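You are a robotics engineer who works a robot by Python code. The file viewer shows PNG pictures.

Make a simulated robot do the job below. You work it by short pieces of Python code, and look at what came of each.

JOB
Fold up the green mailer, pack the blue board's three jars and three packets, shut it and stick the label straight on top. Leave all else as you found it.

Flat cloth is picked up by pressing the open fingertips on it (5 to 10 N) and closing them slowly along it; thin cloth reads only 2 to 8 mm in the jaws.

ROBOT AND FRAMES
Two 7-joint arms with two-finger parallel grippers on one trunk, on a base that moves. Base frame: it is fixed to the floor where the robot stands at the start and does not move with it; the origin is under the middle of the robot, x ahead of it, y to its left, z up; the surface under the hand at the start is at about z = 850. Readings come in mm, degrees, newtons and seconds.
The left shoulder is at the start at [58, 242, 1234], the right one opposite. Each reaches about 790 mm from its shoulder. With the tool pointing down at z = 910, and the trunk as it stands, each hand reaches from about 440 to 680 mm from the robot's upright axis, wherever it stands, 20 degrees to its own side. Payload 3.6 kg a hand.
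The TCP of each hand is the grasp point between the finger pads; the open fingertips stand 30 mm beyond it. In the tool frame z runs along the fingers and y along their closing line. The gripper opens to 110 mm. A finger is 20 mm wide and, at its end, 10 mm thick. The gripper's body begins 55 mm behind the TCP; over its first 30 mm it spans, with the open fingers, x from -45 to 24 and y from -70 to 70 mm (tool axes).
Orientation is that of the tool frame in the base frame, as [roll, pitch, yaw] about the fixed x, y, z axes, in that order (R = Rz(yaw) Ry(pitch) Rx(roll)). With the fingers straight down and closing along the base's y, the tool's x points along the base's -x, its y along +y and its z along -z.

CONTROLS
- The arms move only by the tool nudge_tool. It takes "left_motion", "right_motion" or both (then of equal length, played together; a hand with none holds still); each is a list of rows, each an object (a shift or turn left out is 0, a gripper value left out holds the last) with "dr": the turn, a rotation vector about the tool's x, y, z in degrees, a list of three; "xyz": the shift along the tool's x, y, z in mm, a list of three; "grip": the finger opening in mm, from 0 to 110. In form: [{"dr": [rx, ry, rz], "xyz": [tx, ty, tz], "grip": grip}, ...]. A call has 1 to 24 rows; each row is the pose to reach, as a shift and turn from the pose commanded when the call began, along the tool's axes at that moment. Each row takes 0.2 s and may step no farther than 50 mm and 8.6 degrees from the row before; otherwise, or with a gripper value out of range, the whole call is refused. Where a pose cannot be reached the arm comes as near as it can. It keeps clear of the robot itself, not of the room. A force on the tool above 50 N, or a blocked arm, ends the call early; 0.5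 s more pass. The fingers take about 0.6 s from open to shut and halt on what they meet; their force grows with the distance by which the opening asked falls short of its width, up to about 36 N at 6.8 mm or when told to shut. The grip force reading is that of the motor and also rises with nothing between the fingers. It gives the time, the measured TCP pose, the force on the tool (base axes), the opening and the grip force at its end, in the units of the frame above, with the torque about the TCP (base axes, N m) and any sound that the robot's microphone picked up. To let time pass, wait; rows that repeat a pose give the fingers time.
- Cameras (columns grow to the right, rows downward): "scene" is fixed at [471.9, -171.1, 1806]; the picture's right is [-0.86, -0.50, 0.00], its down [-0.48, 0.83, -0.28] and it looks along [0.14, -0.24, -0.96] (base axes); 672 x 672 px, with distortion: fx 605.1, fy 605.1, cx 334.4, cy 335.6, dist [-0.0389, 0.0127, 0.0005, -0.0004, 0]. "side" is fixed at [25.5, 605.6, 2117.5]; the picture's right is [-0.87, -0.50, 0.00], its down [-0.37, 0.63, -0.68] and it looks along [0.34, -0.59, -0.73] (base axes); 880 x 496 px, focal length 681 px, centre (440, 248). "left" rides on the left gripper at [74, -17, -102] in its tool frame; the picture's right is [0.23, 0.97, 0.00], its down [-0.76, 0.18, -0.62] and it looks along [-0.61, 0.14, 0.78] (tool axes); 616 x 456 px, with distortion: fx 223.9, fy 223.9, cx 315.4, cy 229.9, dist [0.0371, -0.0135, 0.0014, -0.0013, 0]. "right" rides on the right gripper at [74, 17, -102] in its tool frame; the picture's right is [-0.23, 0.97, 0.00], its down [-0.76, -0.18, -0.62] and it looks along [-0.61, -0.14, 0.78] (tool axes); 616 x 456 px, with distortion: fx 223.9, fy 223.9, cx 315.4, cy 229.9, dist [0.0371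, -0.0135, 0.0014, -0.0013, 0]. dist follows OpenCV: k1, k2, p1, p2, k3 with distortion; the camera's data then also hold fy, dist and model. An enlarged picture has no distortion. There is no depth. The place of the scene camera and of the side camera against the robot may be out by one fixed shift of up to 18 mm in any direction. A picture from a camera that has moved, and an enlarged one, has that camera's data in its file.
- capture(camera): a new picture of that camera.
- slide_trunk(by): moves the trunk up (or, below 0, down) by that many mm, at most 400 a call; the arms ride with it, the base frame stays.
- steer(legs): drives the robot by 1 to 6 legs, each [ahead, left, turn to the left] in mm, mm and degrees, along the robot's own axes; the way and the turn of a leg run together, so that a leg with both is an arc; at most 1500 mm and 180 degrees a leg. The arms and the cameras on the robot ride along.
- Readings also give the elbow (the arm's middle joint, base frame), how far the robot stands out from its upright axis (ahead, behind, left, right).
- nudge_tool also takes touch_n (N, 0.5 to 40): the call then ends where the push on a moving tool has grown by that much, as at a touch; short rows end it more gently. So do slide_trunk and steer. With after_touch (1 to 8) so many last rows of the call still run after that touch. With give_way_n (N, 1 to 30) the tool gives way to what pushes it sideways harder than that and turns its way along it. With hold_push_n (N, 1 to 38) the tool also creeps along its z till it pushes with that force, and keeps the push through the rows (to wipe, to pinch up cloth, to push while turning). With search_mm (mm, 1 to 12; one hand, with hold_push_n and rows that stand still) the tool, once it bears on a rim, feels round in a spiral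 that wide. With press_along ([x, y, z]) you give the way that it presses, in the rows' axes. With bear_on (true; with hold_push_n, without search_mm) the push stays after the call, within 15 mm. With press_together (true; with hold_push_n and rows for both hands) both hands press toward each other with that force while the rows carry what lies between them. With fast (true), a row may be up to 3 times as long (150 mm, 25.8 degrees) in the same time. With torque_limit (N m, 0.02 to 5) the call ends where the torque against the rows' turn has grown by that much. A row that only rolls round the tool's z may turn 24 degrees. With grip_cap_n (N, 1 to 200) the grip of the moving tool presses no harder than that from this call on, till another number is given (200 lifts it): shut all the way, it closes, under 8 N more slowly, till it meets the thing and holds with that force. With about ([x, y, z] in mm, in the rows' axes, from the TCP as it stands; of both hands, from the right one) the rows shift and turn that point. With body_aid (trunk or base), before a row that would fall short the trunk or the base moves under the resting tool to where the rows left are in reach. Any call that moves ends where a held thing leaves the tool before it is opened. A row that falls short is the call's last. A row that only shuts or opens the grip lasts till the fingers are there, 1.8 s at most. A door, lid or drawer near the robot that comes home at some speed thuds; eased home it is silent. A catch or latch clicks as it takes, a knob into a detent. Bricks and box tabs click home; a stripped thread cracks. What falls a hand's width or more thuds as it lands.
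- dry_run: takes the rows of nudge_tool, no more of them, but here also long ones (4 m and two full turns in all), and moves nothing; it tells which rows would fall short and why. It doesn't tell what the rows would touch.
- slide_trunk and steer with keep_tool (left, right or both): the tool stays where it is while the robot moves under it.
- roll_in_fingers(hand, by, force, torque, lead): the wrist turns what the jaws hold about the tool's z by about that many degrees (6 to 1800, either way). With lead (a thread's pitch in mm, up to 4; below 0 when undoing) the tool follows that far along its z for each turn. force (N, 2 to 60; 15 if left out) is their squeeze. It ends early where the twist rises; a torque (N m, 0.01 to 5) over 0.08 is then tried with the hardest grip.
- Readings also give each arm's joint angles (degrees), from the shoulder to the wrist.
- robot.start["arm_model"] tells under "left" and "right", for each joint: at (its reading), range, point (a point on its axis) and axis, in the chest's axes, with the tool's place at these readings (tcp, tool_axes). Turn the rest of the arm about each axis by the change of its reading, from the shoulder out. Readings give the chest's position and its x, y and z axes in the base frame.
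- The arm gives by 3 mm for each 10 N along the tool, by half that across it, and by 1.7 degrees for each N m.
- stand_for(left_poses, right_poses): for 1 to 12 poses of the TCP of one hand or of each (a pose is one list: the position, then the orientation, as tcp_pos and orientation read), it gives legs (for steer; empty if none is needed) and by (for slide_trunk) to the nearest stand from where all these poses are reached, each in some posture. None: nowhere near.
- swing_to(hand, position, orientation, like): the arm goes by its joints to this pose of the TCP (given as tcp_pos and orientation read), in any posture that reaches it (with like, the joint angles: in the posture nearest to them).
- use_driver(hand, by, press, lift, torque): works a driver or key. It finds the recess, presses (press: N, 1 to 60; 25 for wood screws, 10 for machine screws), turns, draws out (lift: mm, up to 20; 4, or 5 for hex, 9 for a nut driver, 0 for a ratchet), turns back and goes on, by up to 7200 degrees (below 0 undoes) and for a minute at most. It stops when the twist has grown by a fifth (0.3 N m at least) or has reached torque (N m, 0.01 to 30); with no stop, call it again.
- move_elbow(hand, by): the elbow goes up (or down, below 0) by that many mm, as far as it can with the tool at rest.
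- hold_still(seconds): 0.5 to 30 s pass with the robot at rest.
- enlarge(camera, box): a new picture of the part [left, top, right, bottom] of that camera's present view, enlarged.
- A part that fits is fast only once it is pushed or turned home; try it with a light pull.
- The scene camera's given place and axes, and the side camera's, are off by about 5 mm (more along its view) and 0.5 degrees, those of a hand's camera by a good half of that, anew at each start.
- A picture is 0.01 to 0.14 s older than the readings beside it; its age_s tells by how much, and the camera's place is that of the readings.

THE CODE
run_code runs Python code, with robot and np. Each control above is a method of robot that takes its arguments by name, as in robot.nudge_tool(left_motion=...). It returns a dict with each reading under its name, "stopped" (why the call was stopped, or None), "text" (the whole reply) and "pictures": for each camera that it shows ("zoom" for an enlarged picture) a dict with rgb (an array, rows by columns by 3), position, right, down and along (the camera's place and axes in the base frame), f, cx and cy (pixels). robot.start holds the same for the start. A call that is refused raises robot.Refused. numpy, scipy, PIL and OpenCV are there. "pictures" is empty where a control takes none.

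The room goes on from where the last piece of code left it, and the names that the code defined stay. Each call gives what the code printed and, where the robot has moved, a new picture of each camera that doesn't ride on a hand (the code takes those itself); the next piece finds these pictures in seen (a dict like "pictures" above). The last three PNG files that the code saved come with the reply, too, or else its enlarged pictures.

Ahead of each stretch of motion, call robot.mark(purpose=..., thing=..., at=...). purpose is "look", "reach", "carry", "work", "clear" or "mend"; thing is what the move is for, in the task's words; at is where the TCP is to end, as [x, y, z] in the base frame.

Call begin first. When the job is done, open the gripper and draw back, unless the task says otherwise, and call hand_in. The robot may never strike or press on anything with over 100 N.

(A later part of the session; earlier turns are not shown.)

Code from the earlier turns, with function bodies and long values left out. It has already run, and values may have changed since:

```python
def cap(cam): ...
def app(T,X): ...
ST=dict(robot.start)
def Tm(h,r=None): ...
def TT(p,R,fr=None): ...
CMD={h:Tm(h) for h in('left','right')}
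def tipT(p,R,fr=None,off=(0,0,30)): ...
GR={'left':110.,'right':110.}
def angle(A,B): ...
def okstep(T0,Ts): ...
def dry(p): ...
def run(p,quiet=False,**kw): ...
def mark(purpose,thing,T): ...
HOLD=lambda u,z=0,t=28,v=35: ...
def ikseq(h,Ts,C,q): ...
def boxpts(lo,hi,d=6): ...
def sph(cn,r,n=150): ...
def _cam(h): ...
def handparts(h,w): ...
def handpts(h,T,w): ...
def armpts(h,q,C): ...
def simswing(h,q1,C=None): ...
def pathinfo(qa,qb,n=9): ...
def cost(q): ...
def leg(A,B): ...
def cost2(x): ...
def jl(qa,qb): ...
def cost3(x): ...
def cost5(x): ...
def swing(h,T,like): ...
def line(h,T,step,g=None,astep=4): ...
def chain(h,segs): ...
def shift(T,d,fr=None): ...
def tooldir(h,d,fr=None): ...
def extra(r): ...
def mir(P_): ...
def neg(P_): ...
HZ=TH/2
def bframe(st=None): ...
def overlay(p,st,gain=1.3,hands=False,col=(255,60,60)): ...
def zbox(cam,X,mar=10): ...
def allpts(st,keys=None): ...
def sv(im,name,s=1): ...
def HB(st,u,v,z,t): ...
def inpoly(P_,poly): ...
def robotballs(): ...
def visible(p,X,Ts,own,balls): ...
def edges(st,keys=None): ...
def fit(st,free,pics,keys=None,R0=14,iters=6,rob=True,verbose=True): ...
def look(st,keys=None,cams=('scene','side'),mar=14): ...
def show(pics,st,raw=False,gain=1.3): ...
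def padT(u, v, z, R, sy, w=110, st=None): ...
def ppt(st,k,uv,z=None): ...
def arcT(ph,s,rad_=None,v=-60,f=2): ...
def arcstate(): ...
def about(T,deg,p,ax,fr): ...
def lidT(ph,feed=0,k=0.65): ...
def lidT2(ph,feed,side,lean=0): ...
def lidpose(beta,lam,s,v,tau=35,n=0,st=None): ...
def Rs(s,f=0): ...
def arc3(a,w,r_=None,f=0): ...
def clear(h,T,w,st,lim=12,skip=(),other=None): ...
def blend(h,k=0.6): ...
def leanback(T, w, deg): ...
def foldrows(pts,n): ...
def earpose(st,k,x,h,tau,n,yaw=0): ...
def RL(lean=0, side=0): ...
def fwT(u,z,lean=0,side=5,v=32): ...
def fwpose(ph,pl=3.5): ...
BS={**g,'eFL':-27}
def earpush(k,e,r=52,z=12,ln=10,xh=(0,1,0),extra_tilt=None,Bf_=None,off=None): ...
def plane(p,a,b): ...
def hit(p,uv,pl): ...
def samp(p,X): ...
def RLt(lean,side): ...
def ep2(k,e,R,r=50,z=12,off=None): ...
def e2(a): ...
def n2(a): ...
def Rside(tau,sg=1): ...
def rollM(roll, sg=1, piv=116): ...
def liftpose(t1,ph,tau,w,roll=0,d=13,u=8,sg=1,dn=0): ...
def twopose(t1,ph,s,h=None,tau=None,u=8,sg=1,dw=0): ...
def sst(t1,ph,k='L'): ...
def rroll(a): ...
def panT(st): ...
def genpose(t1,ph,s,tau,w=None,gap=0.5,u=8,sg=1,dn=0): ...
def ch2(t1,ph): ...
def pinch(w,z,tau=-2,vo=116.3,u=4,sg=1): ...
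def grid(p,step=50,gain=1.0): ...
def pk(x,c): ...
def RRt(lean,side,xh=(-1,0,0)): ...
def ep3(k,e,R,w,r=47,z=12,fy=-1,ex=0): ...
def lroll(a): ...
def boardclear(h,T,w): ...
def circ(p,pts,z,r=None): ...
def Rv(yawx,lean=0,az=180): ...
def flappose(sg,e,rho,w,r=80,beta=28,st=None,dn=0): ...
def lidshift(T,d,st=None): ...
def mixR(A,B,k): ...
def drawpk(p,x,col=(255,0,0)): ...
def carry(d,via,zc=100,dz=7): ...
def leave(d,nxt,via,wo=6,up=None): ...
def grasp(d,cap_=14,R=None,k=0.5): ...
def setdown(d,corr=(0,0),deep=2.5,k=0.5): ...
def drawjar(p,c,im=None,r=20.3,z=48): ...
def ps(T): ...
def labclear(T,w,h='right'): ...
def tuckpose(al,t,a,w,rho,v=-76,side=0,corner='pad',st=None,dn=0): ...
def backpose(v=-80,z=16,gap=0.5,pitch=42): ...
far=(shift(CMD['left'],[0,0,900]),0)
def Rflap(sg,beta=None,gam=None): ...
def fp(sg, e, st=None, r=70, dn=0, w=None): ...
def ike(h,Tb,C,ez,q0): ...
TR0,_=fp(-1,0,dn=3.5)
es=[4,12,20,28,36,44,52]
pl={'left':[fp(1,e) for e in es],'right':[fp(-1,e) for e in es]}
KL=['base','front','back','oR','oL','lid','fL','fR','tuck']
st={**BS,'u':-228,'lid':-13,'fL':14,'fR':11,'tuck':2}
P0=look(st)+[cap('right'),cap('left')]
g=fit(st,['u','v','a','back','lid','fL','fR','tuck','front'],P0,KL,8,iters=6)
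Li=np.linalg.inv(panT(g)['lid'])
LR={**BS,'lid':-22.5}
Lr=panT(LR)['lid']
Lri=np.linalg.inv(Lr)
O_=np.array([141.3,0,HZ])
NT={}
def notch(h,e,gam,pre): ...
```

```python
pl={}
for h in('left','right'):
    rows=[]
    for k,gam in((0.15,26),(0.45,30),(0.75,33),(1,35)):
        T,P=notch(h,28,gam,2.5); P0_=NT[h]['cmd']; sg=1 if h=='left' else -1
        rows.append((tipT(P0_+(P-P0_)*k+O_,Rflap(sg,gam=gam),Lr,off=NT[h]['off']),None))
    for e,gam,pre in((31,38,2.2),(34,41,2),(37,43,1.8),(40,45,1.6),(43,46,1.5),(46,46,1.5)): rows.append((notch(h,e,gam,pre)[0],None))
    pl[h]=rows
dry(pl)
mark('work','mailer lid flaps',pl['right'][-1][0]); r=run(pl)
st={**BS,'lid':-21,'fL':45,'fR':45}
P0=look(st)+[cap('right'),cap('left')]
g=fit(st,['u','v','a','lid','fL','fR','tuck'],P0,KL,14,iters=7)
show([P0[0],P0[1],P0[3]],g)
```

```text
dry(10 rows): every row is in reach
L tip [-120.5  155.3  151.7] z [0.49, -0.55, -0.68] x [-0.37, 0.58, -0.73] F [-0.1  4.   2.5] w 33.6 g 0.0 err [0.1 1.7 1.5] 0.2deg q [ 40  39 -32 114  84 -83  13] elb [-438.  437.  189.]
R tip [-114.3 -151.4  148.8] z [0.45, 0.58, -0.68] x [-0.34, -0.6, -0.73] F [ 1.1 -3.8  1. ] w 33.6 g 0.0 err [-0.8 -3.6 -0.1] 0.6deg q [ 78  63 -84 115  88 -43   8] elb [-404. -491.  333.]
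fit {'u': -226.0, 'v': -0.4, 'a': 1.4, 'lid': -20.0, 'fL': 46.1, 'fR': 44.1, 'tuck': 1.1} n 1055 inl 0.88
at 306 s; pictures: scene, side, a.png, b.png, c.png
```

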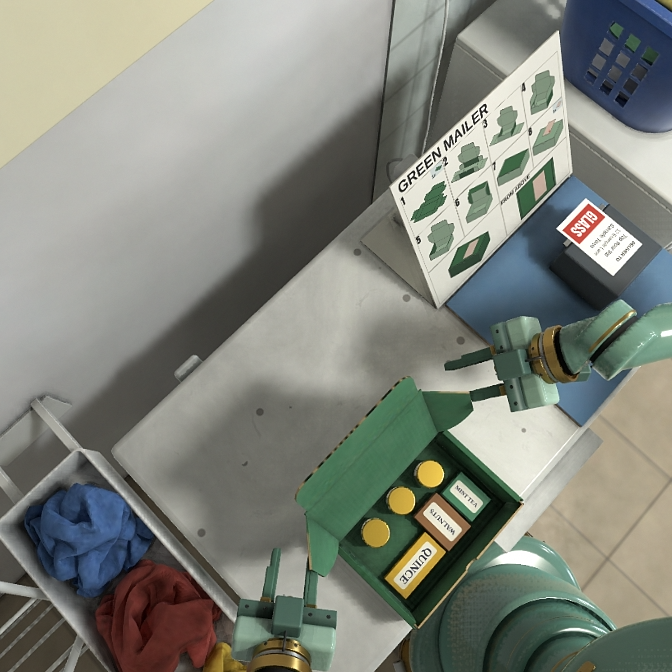

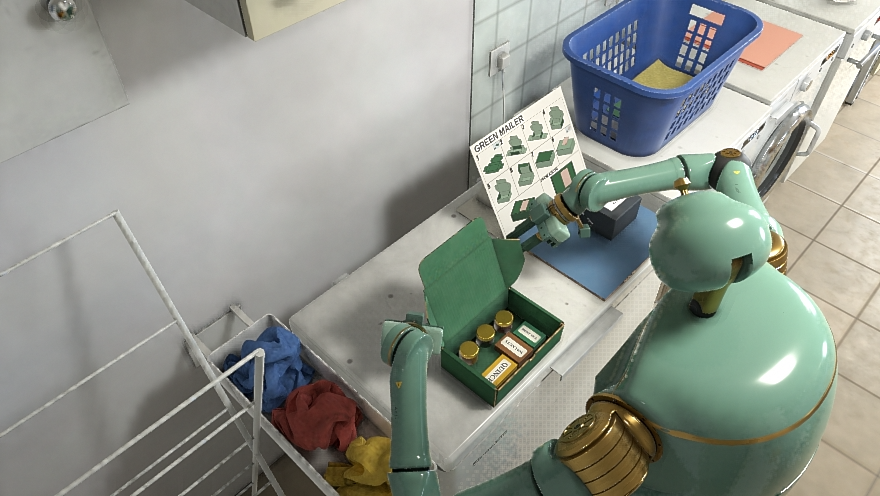

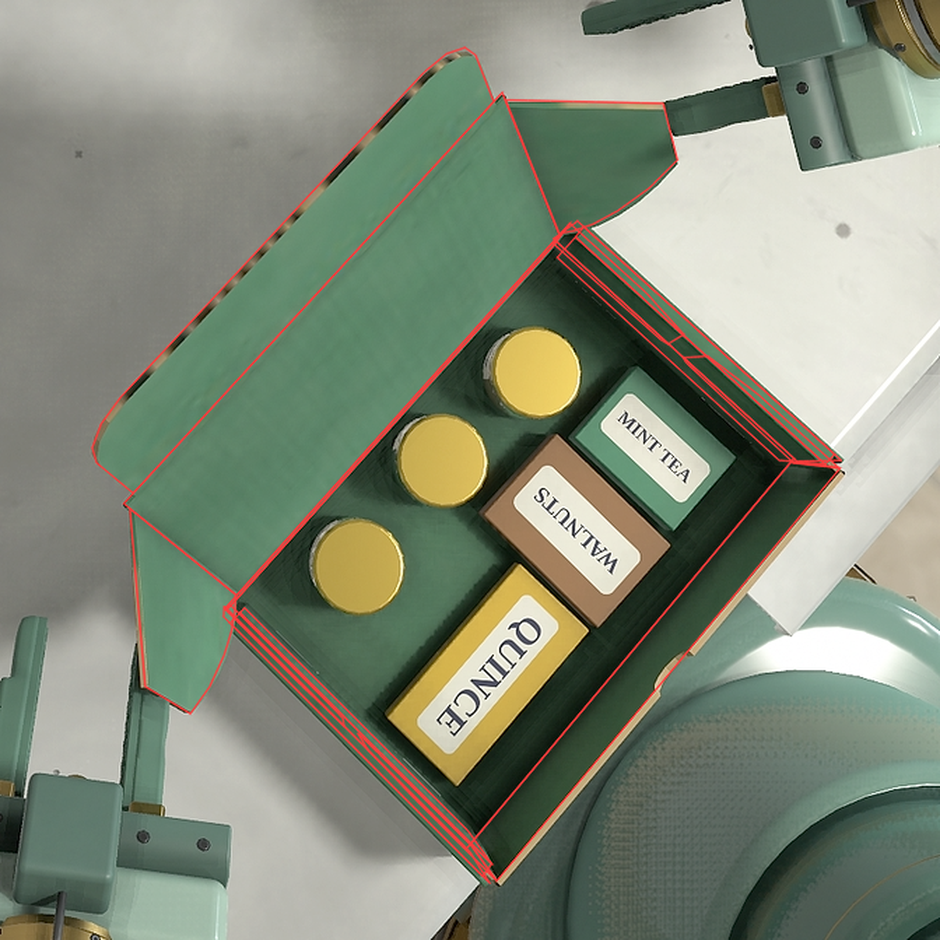

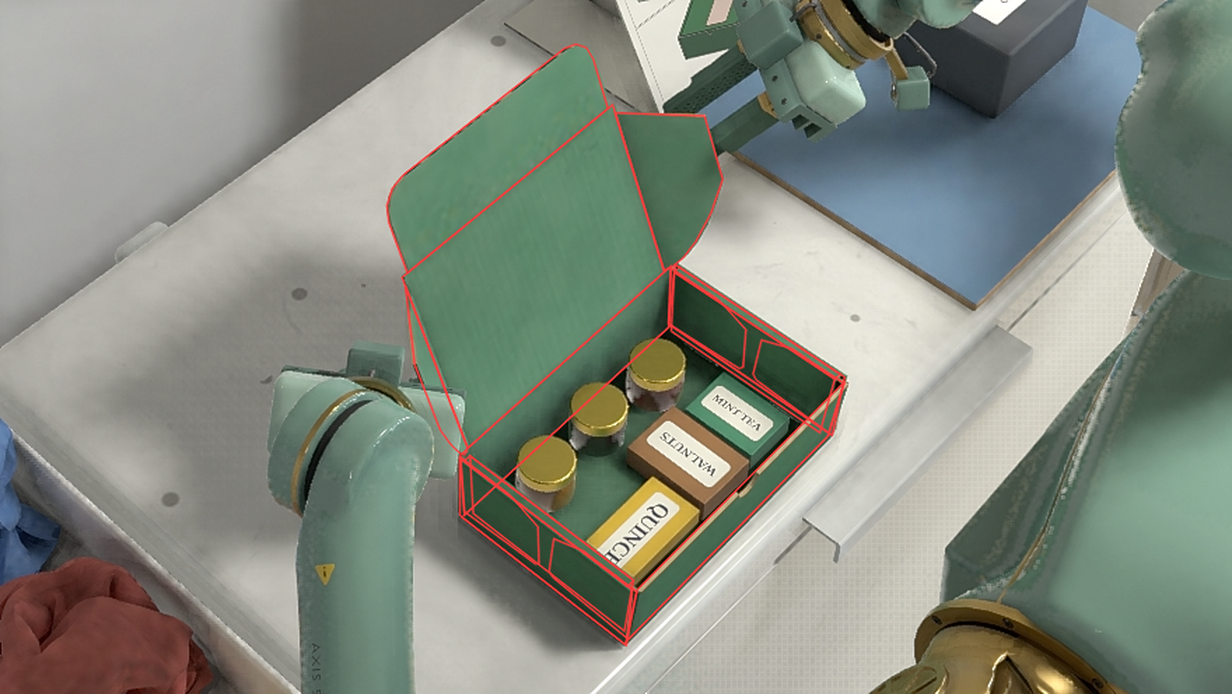

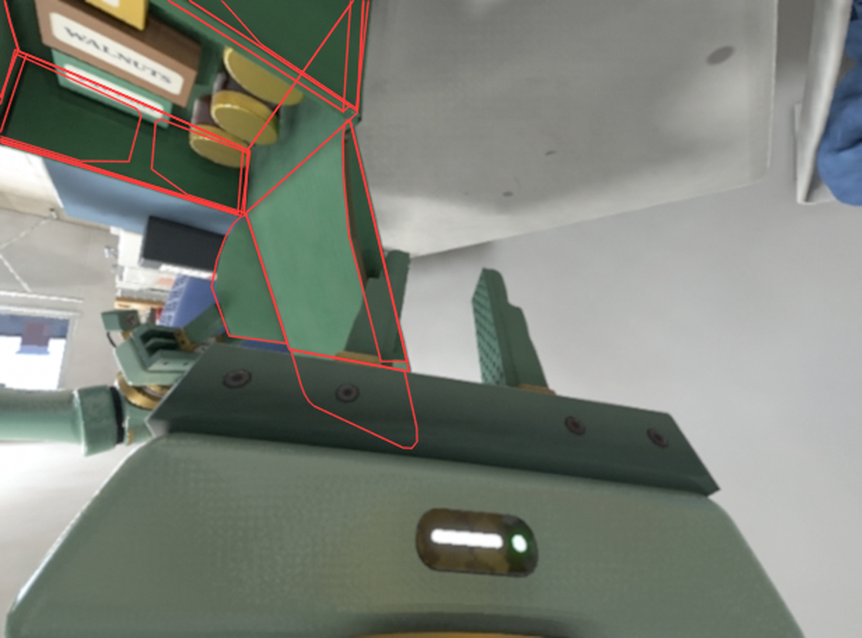

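```python
BS.update(u=-226,v=-0.4,a=1.4,lid=-20,fL=46.1,fR=44.1); Bf=bframe(BS)
Lr_old=Lr; LR={**BS,'lid':-21.5}; Lr=panT(LR)['lid']; Lri=np.linalg.inv(Lr)
for h,sg in(('left',1),('right',-1)):
    NT[h].update(cmd=app(Lri@CMD[h],NT[h]['off'])-O_,me=app(Lri@Tm(h),NT[h]['off'])-O_); print(h,NT[h]['cmd'].round(1),NT[h]['me'].round(1),notch(h,46,46,1.5)[1].round(1))
def fq(sg,e,gam,rho,r0,pre=0,w=None,L=None,wmin=None):
    R=Rflap(sg,gam=gam); a=np.radians(e); ed=np.array([0,sg*np.cos(a),np.sin(a)]); N=np.array([0,sg*np.sin(a),-np.cos(a)]); O=np.array([141.3+r0,sg*105,HZ])
    loc=np.array([[x,-sg*y,z] for x in(-10,10) for y in(0,10) for z in np.arange(30,2,-1.)]); X=loc@R.T; bc=R@np.array([-10,-sg*10,30.])
    P=O+rho*ed-bc; Y=X+P-O; m=(Y@ed<58.5); P=P+N*(1.2-(Y[m]@N).min())
    yd=sg*R[:,1]; wn=None
    for w_ in np.arange(4,70,0.25):   # the least opening at which the rear finger clears lid and flap
        pts=np.array([[x,0,z] for x in np.arange(-10,11,2.) for z in np.arange(30,-20,-1.)])@R.T+P+yd*w_; m=sg*pts[:,1]<107
        if not m.any() or pts[m,2].max()<HZ-1.2-0.8: wn=w_; ov=(105-(sg*pts[:,1]).min()); break
    if w is None: w=wn
    P=P+np.array([0,-sg*pre,0])
    return TT(P+yd*w/2,R,Lr if L is None else L),float(w),wn,ov
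T54,_=notch('left',54,53,0); c=app(Lri@T54,[-10,-27,30])-O_-[0,105,0]; a=np.radians(54); rho0=c[1]*np.cos(a)+c[2]*np.sin(a); r0=c[0]; print('corner',rho0,r0,'gap',c[1]*np.sin(a)-c[2]*np.cos(a)-1.2)
PB=[(60,48,rho0,34),(67,41,rho0,33),(74,33,rho0,32),(81,25,rho0,31),(88,17,rho0,31),(95,10,rho0,30),(102,4,rho0,29),(109,0,rho0,None),(116,0,rho0,None),(123,0,rho0,None),(130,0,rho0,None),(137,0,rho0+1,None),(143,0,rho0+2,None),(150,0,rho0+3,None)]
for e,gam,rho,w in PB:
    T,w,wn,ov=fq(1,e,gam,rho,r0,w=w); print(e,gam,'w %.1f need %.1f overlap %.1f'%(w,wn,ov),clear('left',T,w,{**LR,'fL':e},lim=4,other=far))
```

```text
left [ 95.5 145.5  43.1] [ 97.  147.3  43.5] [ 97.  145.   41.2]
right [  94.3 -144.5   42.6] [  94.  -148.2   43.5] [  94.  -145.    41.2]
corner 32.39588701046921 87.13885331654757 gap 2.114927594493932
60 48 w 34.0 need 4.0 overlap -25.7 ['f-/fL -0']
67 41 w 33.0 need 4.0 overlap -21.2 ['f-/fL 1']
74 33 w 32.0 need 4.0 overlap -16.3 ['f-/fL 1']
81 25 w 31.0 need 4.0 overlap -11.0 ['f-/fL 1']
88 17 w 31.0 need 4.0 overlap -5.6 ['f-/fL 1']
95 10 w 30.0 need 16.0 overlap -2.0 ['f-/fL 1']
102 4 w 29.0 need 24.8 overlap 2.1 ['f-/fL 1']
109 0 w 24.2 need 24.2 overlap 6.3 ['f+/lid 1', 'f+/fL 1', 'f-/fL 1']
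116 0 w 23.8 need 23.8 overlap 9.2 ['f+/lid 1', 'f+/fL 1', 'f-/fL 1']
123 0 w 23.0 need 23.0 overlap 12.1 ['f+/lid 1', 'f+/fL 1', 'f-/fL 1']
130 0 w 21.8 need 21.8 overlap 15.0 ['f+/lid 1', 'f+/fL 1', 'f-/fL 1']
137 0 w 21.2 need 21.2 overlap 18.6 ['f+/lid 1', 'f+/fL 1', 'f-/fL 1']
143 0 w 20.2 need 20.2 overlap 21.9 ['f+/lid 1', 'f+/fL 1', 'f-/fL 1']
150 0 w 18.2 need 18.2 overlap 25.7 ['f+/lid 1', 'f+/fL 1', 'f-/fL 1']
at 306 s; pictures: none, as the robot has not moved
```

```python
pl={}
for h,sg in(('left',1),('right',-1)):
    NT[h]['me'][0]=95.5
    rows=[(notch(h,e,gam,pre)[0],None) for e,gam,pre in((50,49,1),(54,52,1))]
    for e,gam,w,pre in[(58,50,34,1.2),(63,45,34,1.4),(68,40,34,1.6),(73,34,33,1.8),(78,28,33,2),(83,22,33,2),(88,17,32,2),(93,12,32,2),(98,7,32,2),(103,3,31,2),(108,0,31,2),(113,0,30,2)]:
        T,w,_,_=fq(sg,e,gam,rho0,86,pre=pre,w=w); rows.append((T,w))
    pl[h]=rows; print(okstep(CMD[h],[a for a,b in rows]))
dry(pl)
mark('work','mailer lid flaps',pl['right'][-1][0]); r=run(pl,grip_cap_n=200)
st={**BS,'lid':-21,'fL':110,'fR':110}
P0=look(st)+[cap('right'),cap('left')]
g=fit(st,['u','v','a','lid','fL','fR','tuck'],P0,KL,12,iters=7)
show([P0[0],P0[2],P0[3]],g,raw=True)
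```

```text
True
True
dry(14 rows): every row is in reach
L tip [-124.3  104.7  144.1] z [-0.22, -0.81, -0.54] x [-0.35, 0.58, -0.73] F [-0.4  3.9 -0.1] w 30.9 g 0.0 err [0.9 1.7 1. ] 0.2deg q [  60   24  -42   67  140 -110  -12] elb [-349.  371.  224.]
R tip [-119.9 -101.3  144.2] z [-0.27, 0.81, -0.53] x [-0.32, -0.59, -0.74] F [ 0.2 -3.5  2. ] w 30.6 g 0.2 err [ 0.6 -2.7  0.8] 0.5deg q [ 73  38 -72  68 159 -94 -30] elb [-326. -396.  290.]
fit {'u': -228.6, 'v': 0.3, 'a': 1.0, 'lid': -23.6, 'fL': 113.2, 'fR': 110.6, 'tuck': 0.7} n 1127 inl 0.93
at 310 s; pictures: scene, side, a.png, b.png, c.png
```

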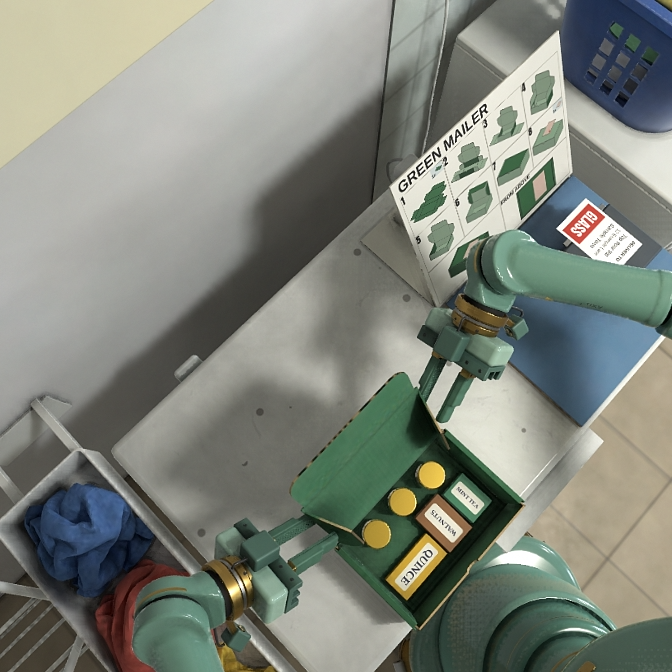

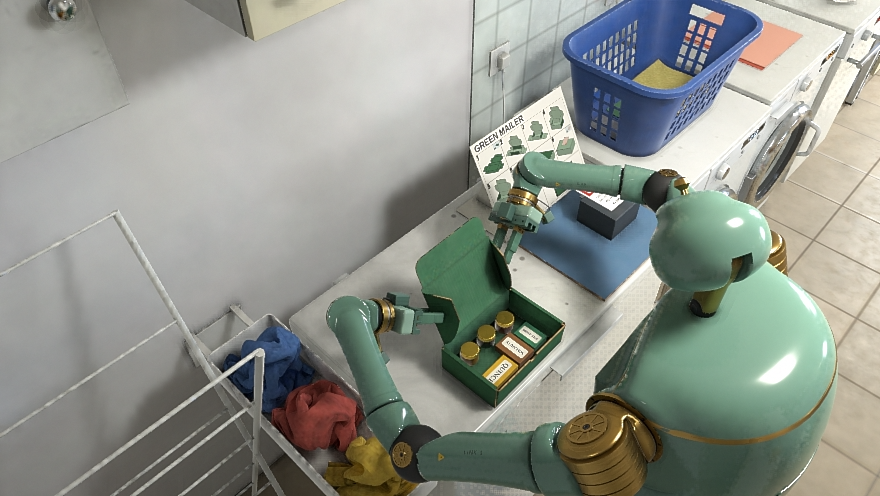

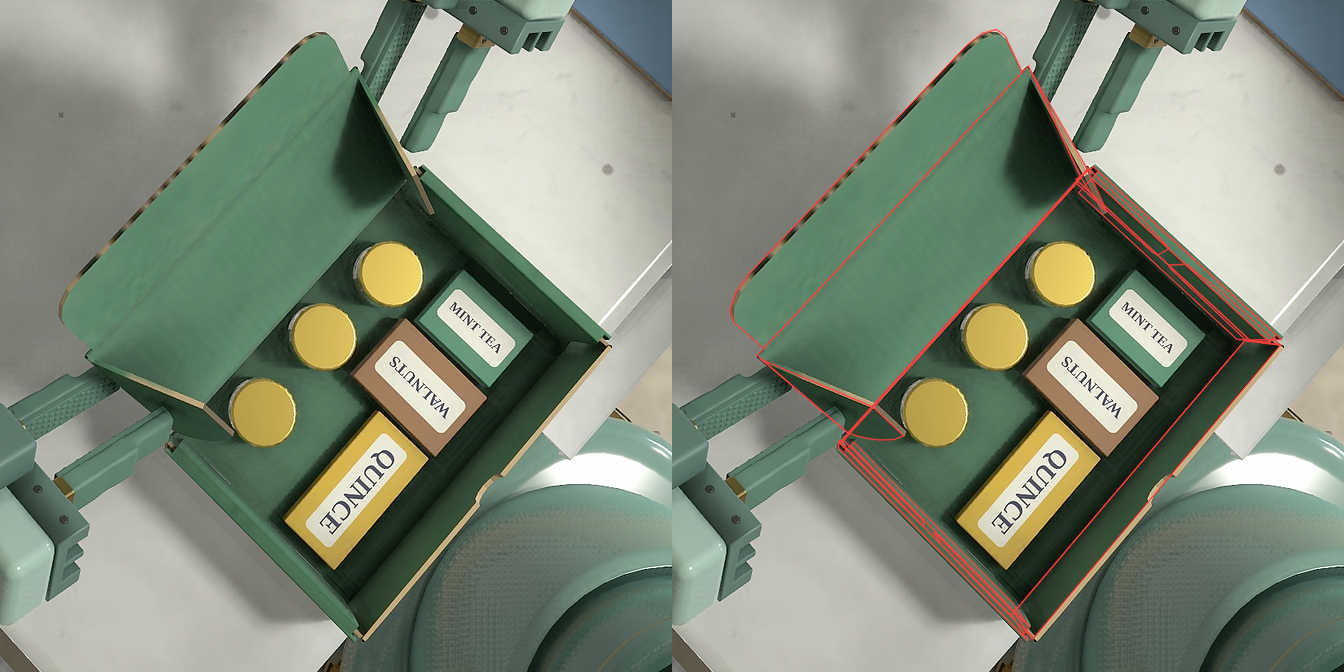

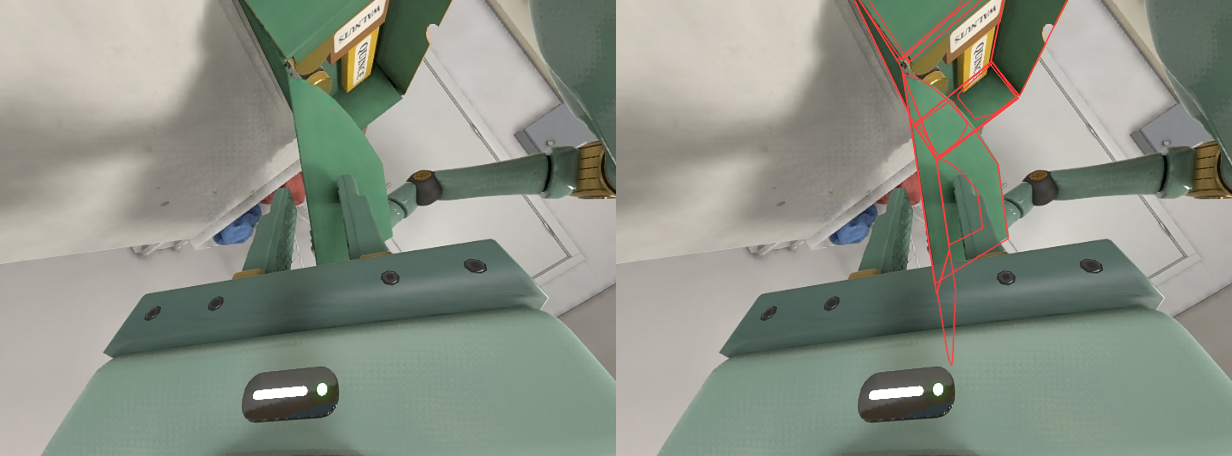

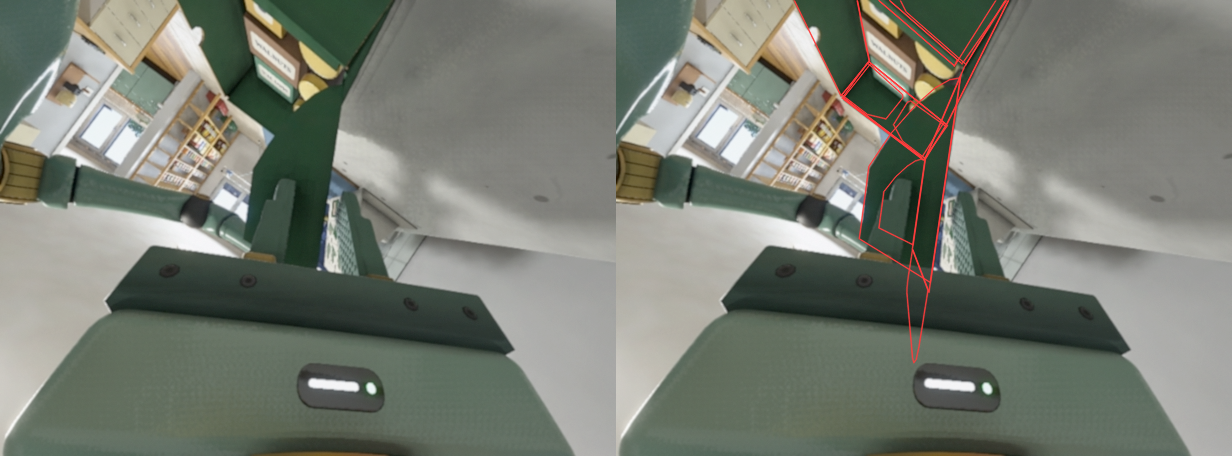

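```python
BS.update(u=-228.2,v=0.1,a=1.15,lid=-23.3,fL=113,fR=111); Bf=bframe(BS); LR=dict(BS); Lr=panT(LR)['lid']; Lri=np.linalg.inv(Lr)
for h,sg in(('left',1),('right',-1)):
    w=GR[h]; print(h,'front pad',(app(Lri@CMD[h],[-10,-sg*w/2,30])-O_).round(1),(app(Lri@Tm(h),[-10,-sg*w/2,30])-O_).round(1),'rear',(app(Lri@Tm(h),[-10,sg*w/2,30])-O_).round(1))
pl={}
for h,sg in(('left',1),('right',-1)):
    rows=[]
    for e,rho,dw in[(118,rho0+1,4),(124,rho0+1,1.5),(130,rho0+1,0),(136,rho0+2,-1),(141,rho0+3,-1.5),(146,rho0+4,-2),(150,rho0+5,-2),(152,rho0+5.5,-2)]:
        _,_,wn,_=fq(sg,e,0,rho,86); T,w,_,_=fq(sg,e,0,rho,86,pre=1.5,w=wn+max(dw,0)); rows.append((T,w+min(dw,0)))
    pl[h]=rows; print([round(w,1) for T,w in rows])
mark('work','mailer lid flaps',pl['right'][-1][0]); r=run(pl)
st={**BS,'fL':148,'fR':148}
P0=look(st)+[cap('right'),cap('left')]
g=fit(st,['u','v','a','lid','fL','fR','tuck'],P0,KL,8,iters=7)
show([P0[0],P0[1]],g,raw=True)
```

```text
left front pad [86.1 94.9 22.9] [87.3 96.6 22.4] rear [88.3 96.7 -7.6]
right front pad [ 86.4 -95.2  22.2] [ 87.5 -97.9  22.3] rear [ 88.4 -97.6  -7.7]
[28.5, 25.0, 22.5, 21.0, 19.8, 18.2, 17.2, 16.8]
[28.5, 25.0, 22.5, 21.0, 19.8, 18.2, 17.2, 16.8]
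L tip [-124.5   83.1  140.9] z [-0.25, -0.81, -0.53] x [-0.38, 0.58, -0.72] F [0.5 2.  0.3] w 17.3 g 2.2 err [ 0.3  0.3 -1.6] 0.2deg q [  61   22  -43   65  139 -110  -11] elb [-342.  355.  228.]
R tip [-121.1  -79.7  141.6] z [-0.29, 0.8, -0.53] x [-0.35, -0.6, -0.72] F [-0.5  0.4  1.8] w 17.5 g 0.8 err [ 0.7 -1.2 -0.9] 0.5deg q [ 69  34 -65  68 154 -97 -23] elb [-320. -379.  271.]
fit {'u': -230.7, 'v': 0.8, 'a': 0.8, 'lid': -25.0, 'fL': 151.8, 'fR': 155.8, 'tuck': 0.3} n 1041 inl 0.92
at 312 s; pictures: scene, side, a.png, b.png
```

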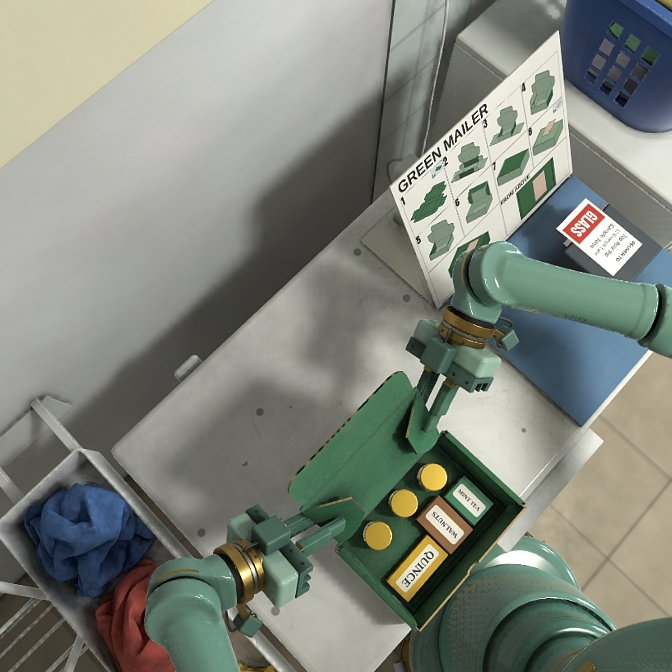

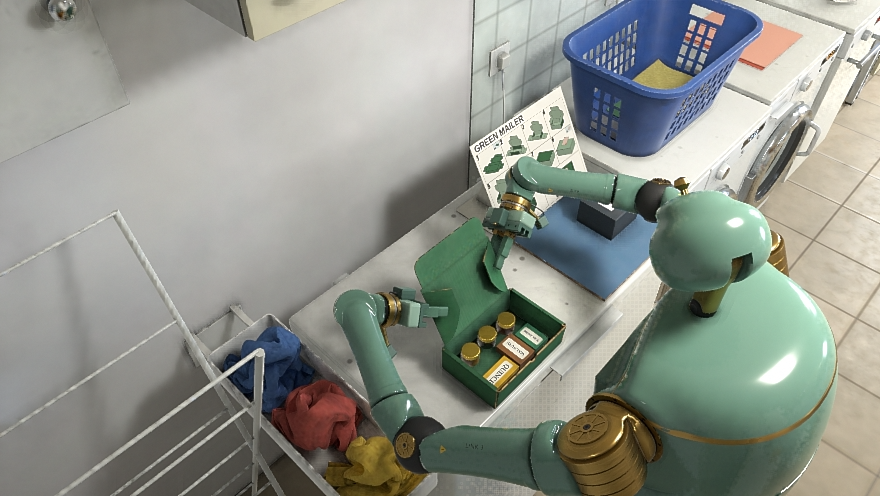

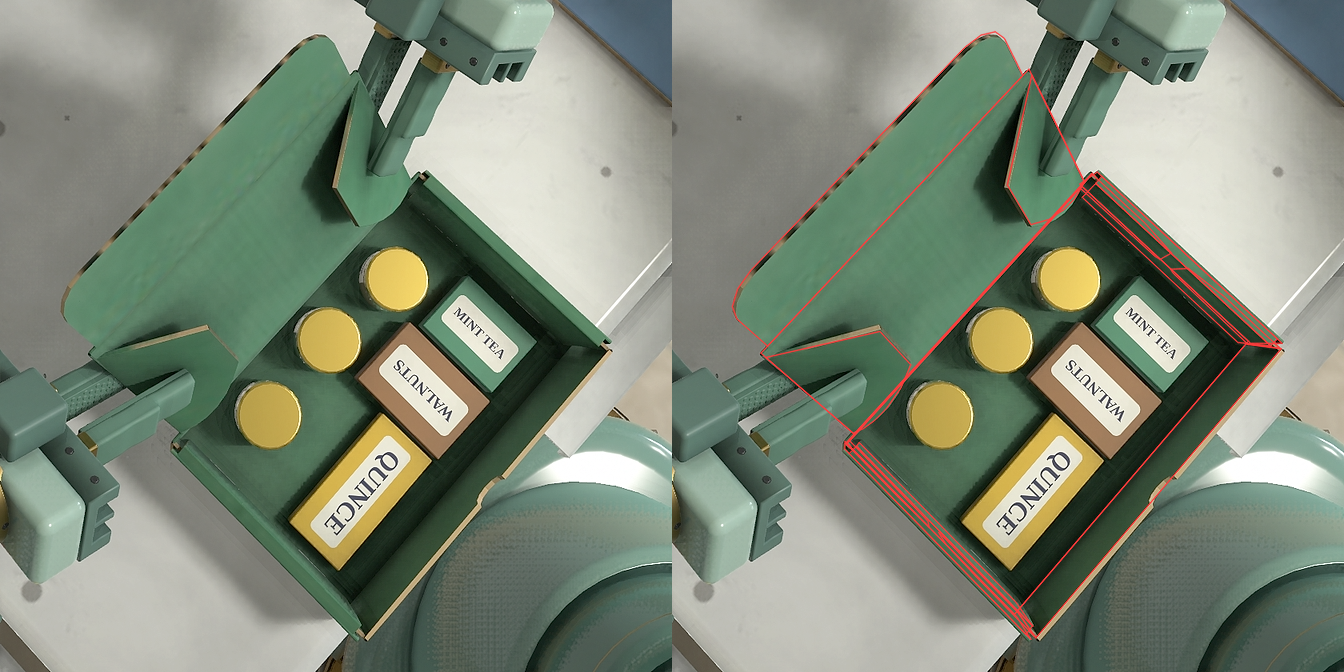

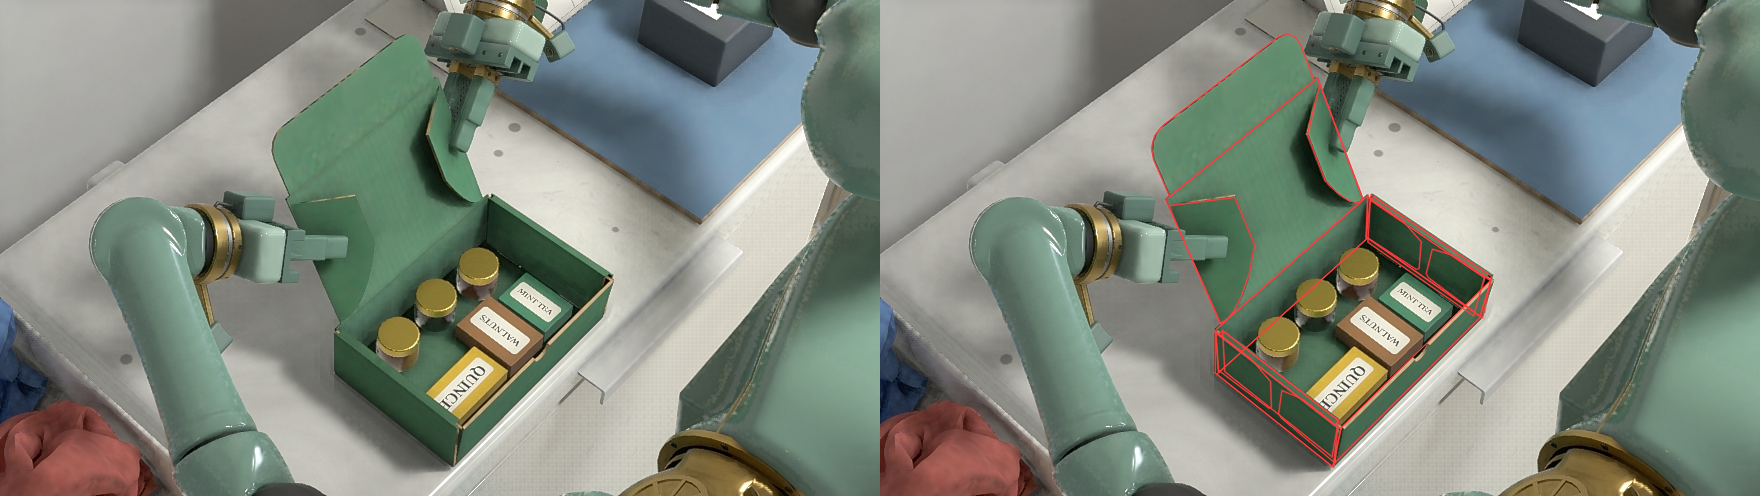

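```python
BS.update(g); L0=panT(BS)['lid']; cur={h:CMD[h].copy() for h in('left','right')}
def mv(u,lid): return panT({**BS,'u':u,'lid':lid})['lid']@np.linalg.inv(L0)
seq=[(-230.7,-28),(-229,-32),(-224,-33),(-218,-33),(-212,-33),(-207,-33),(-205.5,-32),(-206,-28),(-206,-25)]
pl={h:[(mv(u,l)@cur[h],None) for u,l in seq] for h in('left','right')}
mark('mend','mailer',pl['right'][-1][0]); r=run(pl)
st={**BS,'u':-207}
P0=look(st)+[cap('right'),cap('left')]
g=fit(st,['u','v','a','lid','fL','fR','tuck'],P0,KL,10,iters=7)
show([P0[0]],g)
```

```text
L tip [-99.7  81.5 143. ] z [-0.25, -0.81, -0.53] x [-0.38, 0.58, -0.72] F [-0.1  0.4 -0.2] w 17.5 g 1.3 err [ 0.5 -1.4  0.5] 0.4deg q [  65   17  -44   54  140 -113  -14] elb [-324.  337.  244.]
R tip [-96.7 -79.9 142. ] z [-0.28, 0.8, -0.52] x [-0.35, -0.59, -0.73] F [ 0.4 -1.7  1.3] w 17.5 g 0.9 err [ 0.3 -1.5 -0.6] 0.4deg q [  65   26  -50   57  147 -110  -18] elb [-312. -340.  253.]
fit {'u': -206.8, 'v': -1.0, 'a': 1.3, 'lid': -26.0, 'fL': 153.5, 'fR': 153.8, 'tuck': 2.4} n 1045 inl 0.88
at 314 s; pictures: scene, side, a.png
```

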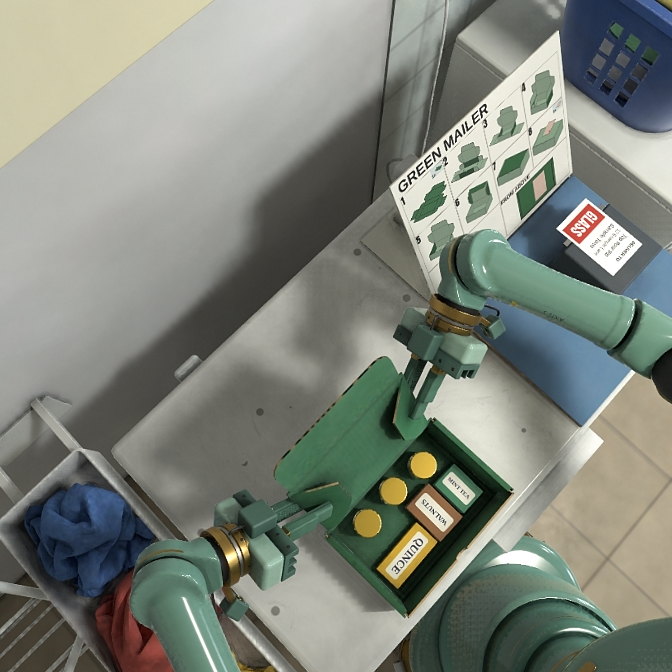

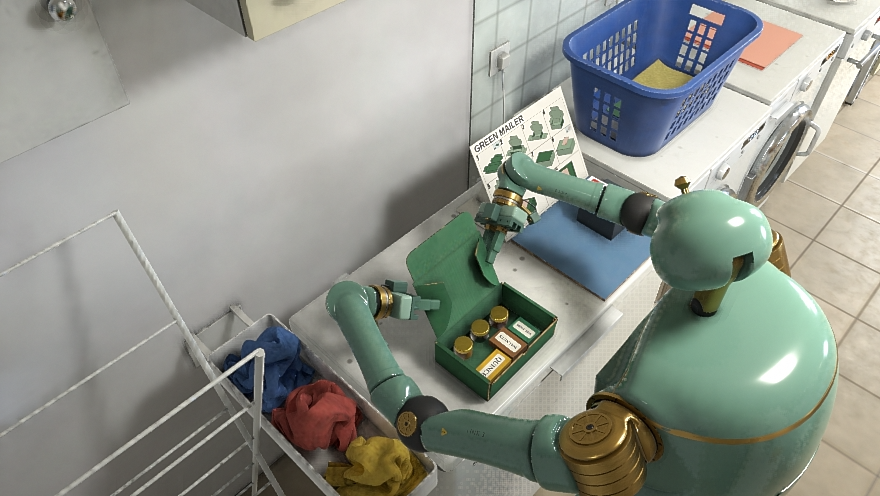

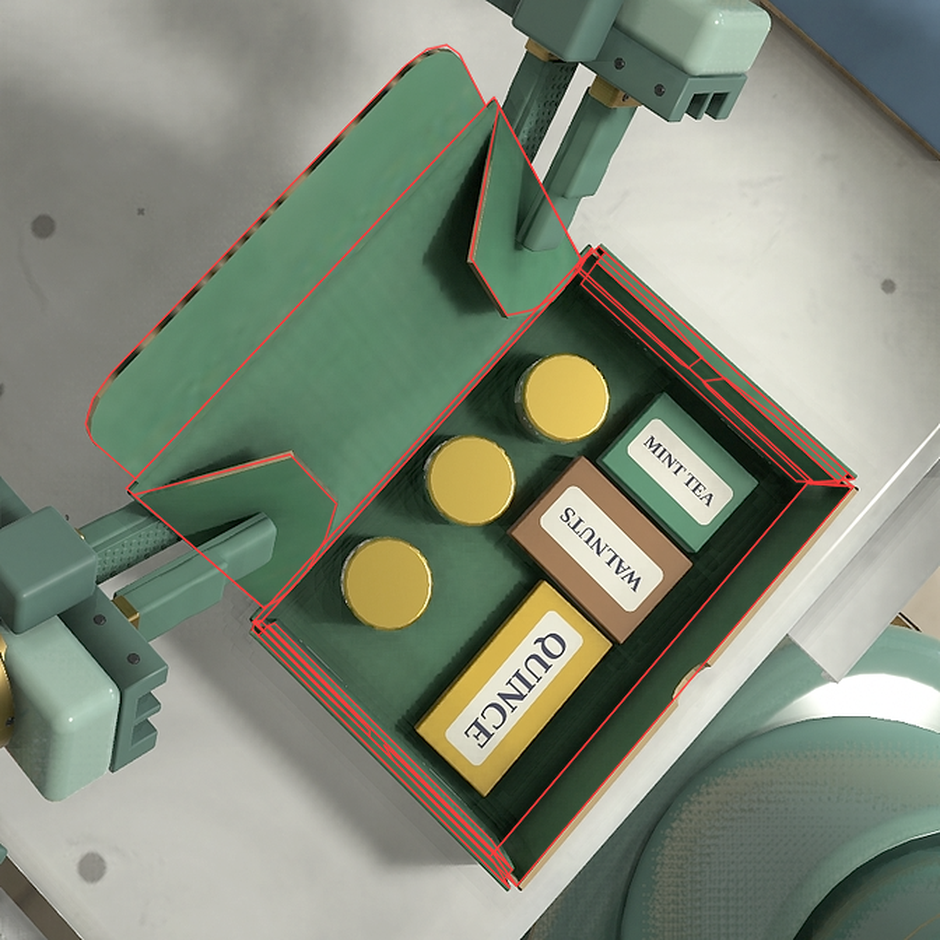

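```python
BS.update(g); Bf=bframe(BS); LR={**BS,'lid':-25}; Lr=panT(LR)['lid']
pl={}
for h,sg in(('left',1),('right',-1)):
    rows=[]
    for e,rho,dw in[(140,rho0+5,2),(122,rho0+5,3),(103,rho0+5,4)]:
        _,_,wn,_=fq(sg,e,0,rho,86); T,w,_,_=fq(sg,e,0,rho,86,w=max(wn,20)+dw); rows.append((T,w))
    T,w=rows[-1]
    rows+=[(lidshift(T,[1,sg*s,0],LR),w) for s in(11,24,38)]
    pl[h]=rows
mark('clear','mailer lid flaps',pl['right'][-1][0]); r=run(pl)
robot.mark(purpose='reach',thing='mailer tuck flap',at=[float(v) for v in CMD['left'][:3,3]])
```

```text
L tip [-104.7  145.   146. ] z [-0.26, -0.81, -0.52] x [-0.4, 0.58, -0.71] F [-0.   0.1 -0.5] w 33.0 g 0.0 err [ 0.6 -0.2  1.9] 0.2deg q [  65   24  -43   52  148 -120  -14] elb [-332.  365.  252.]
R tip [ -97.9 -143.1  142.4] z [-0.3, 0.81, -0.51] x [-0.37, -0.59, -0.72] F [0.5 0.4 0.6] w 33.4 g 0.0 err [ 0.9 -0.8 -1.9] 0.5deg q [  66   31  -49   53  155 -119  -18] elb [-320. -367.  264.]
at 316 s; pictures: scene, side
```

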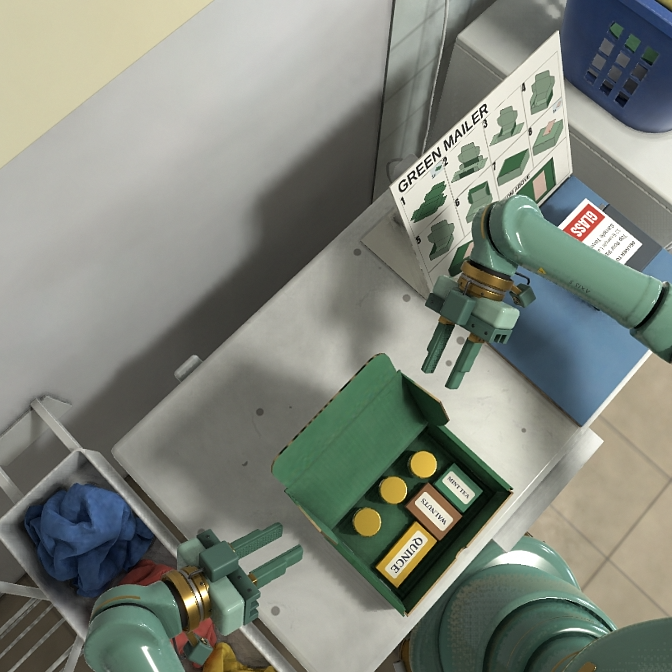

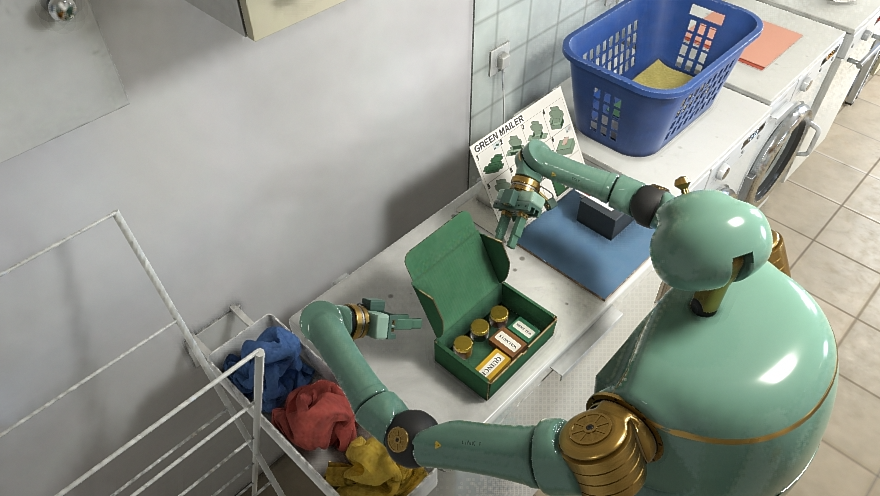

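```python
st={**BS,'fL':80,'fR':80,'lid':-24}
P0=look(st)+[cap('right'),cap('left')]
g=fit(st,['u','v','a','lid','fL','fR','tuck','front','back'],P0,KL,12,iters=7)
show([P0[0],P0[1]],g)
```

```text
fit {'u': -205.5, 'v': -1.2, 'a': 1.2, 'lid': -25.0, 'fL': 86.3, 'fR': 85.9, 'tuck': -1.0, 'front': 86.6, 'back': 85.9} n 1242 inl 0.89
at 316 s; pictures: a.png, b.png
```

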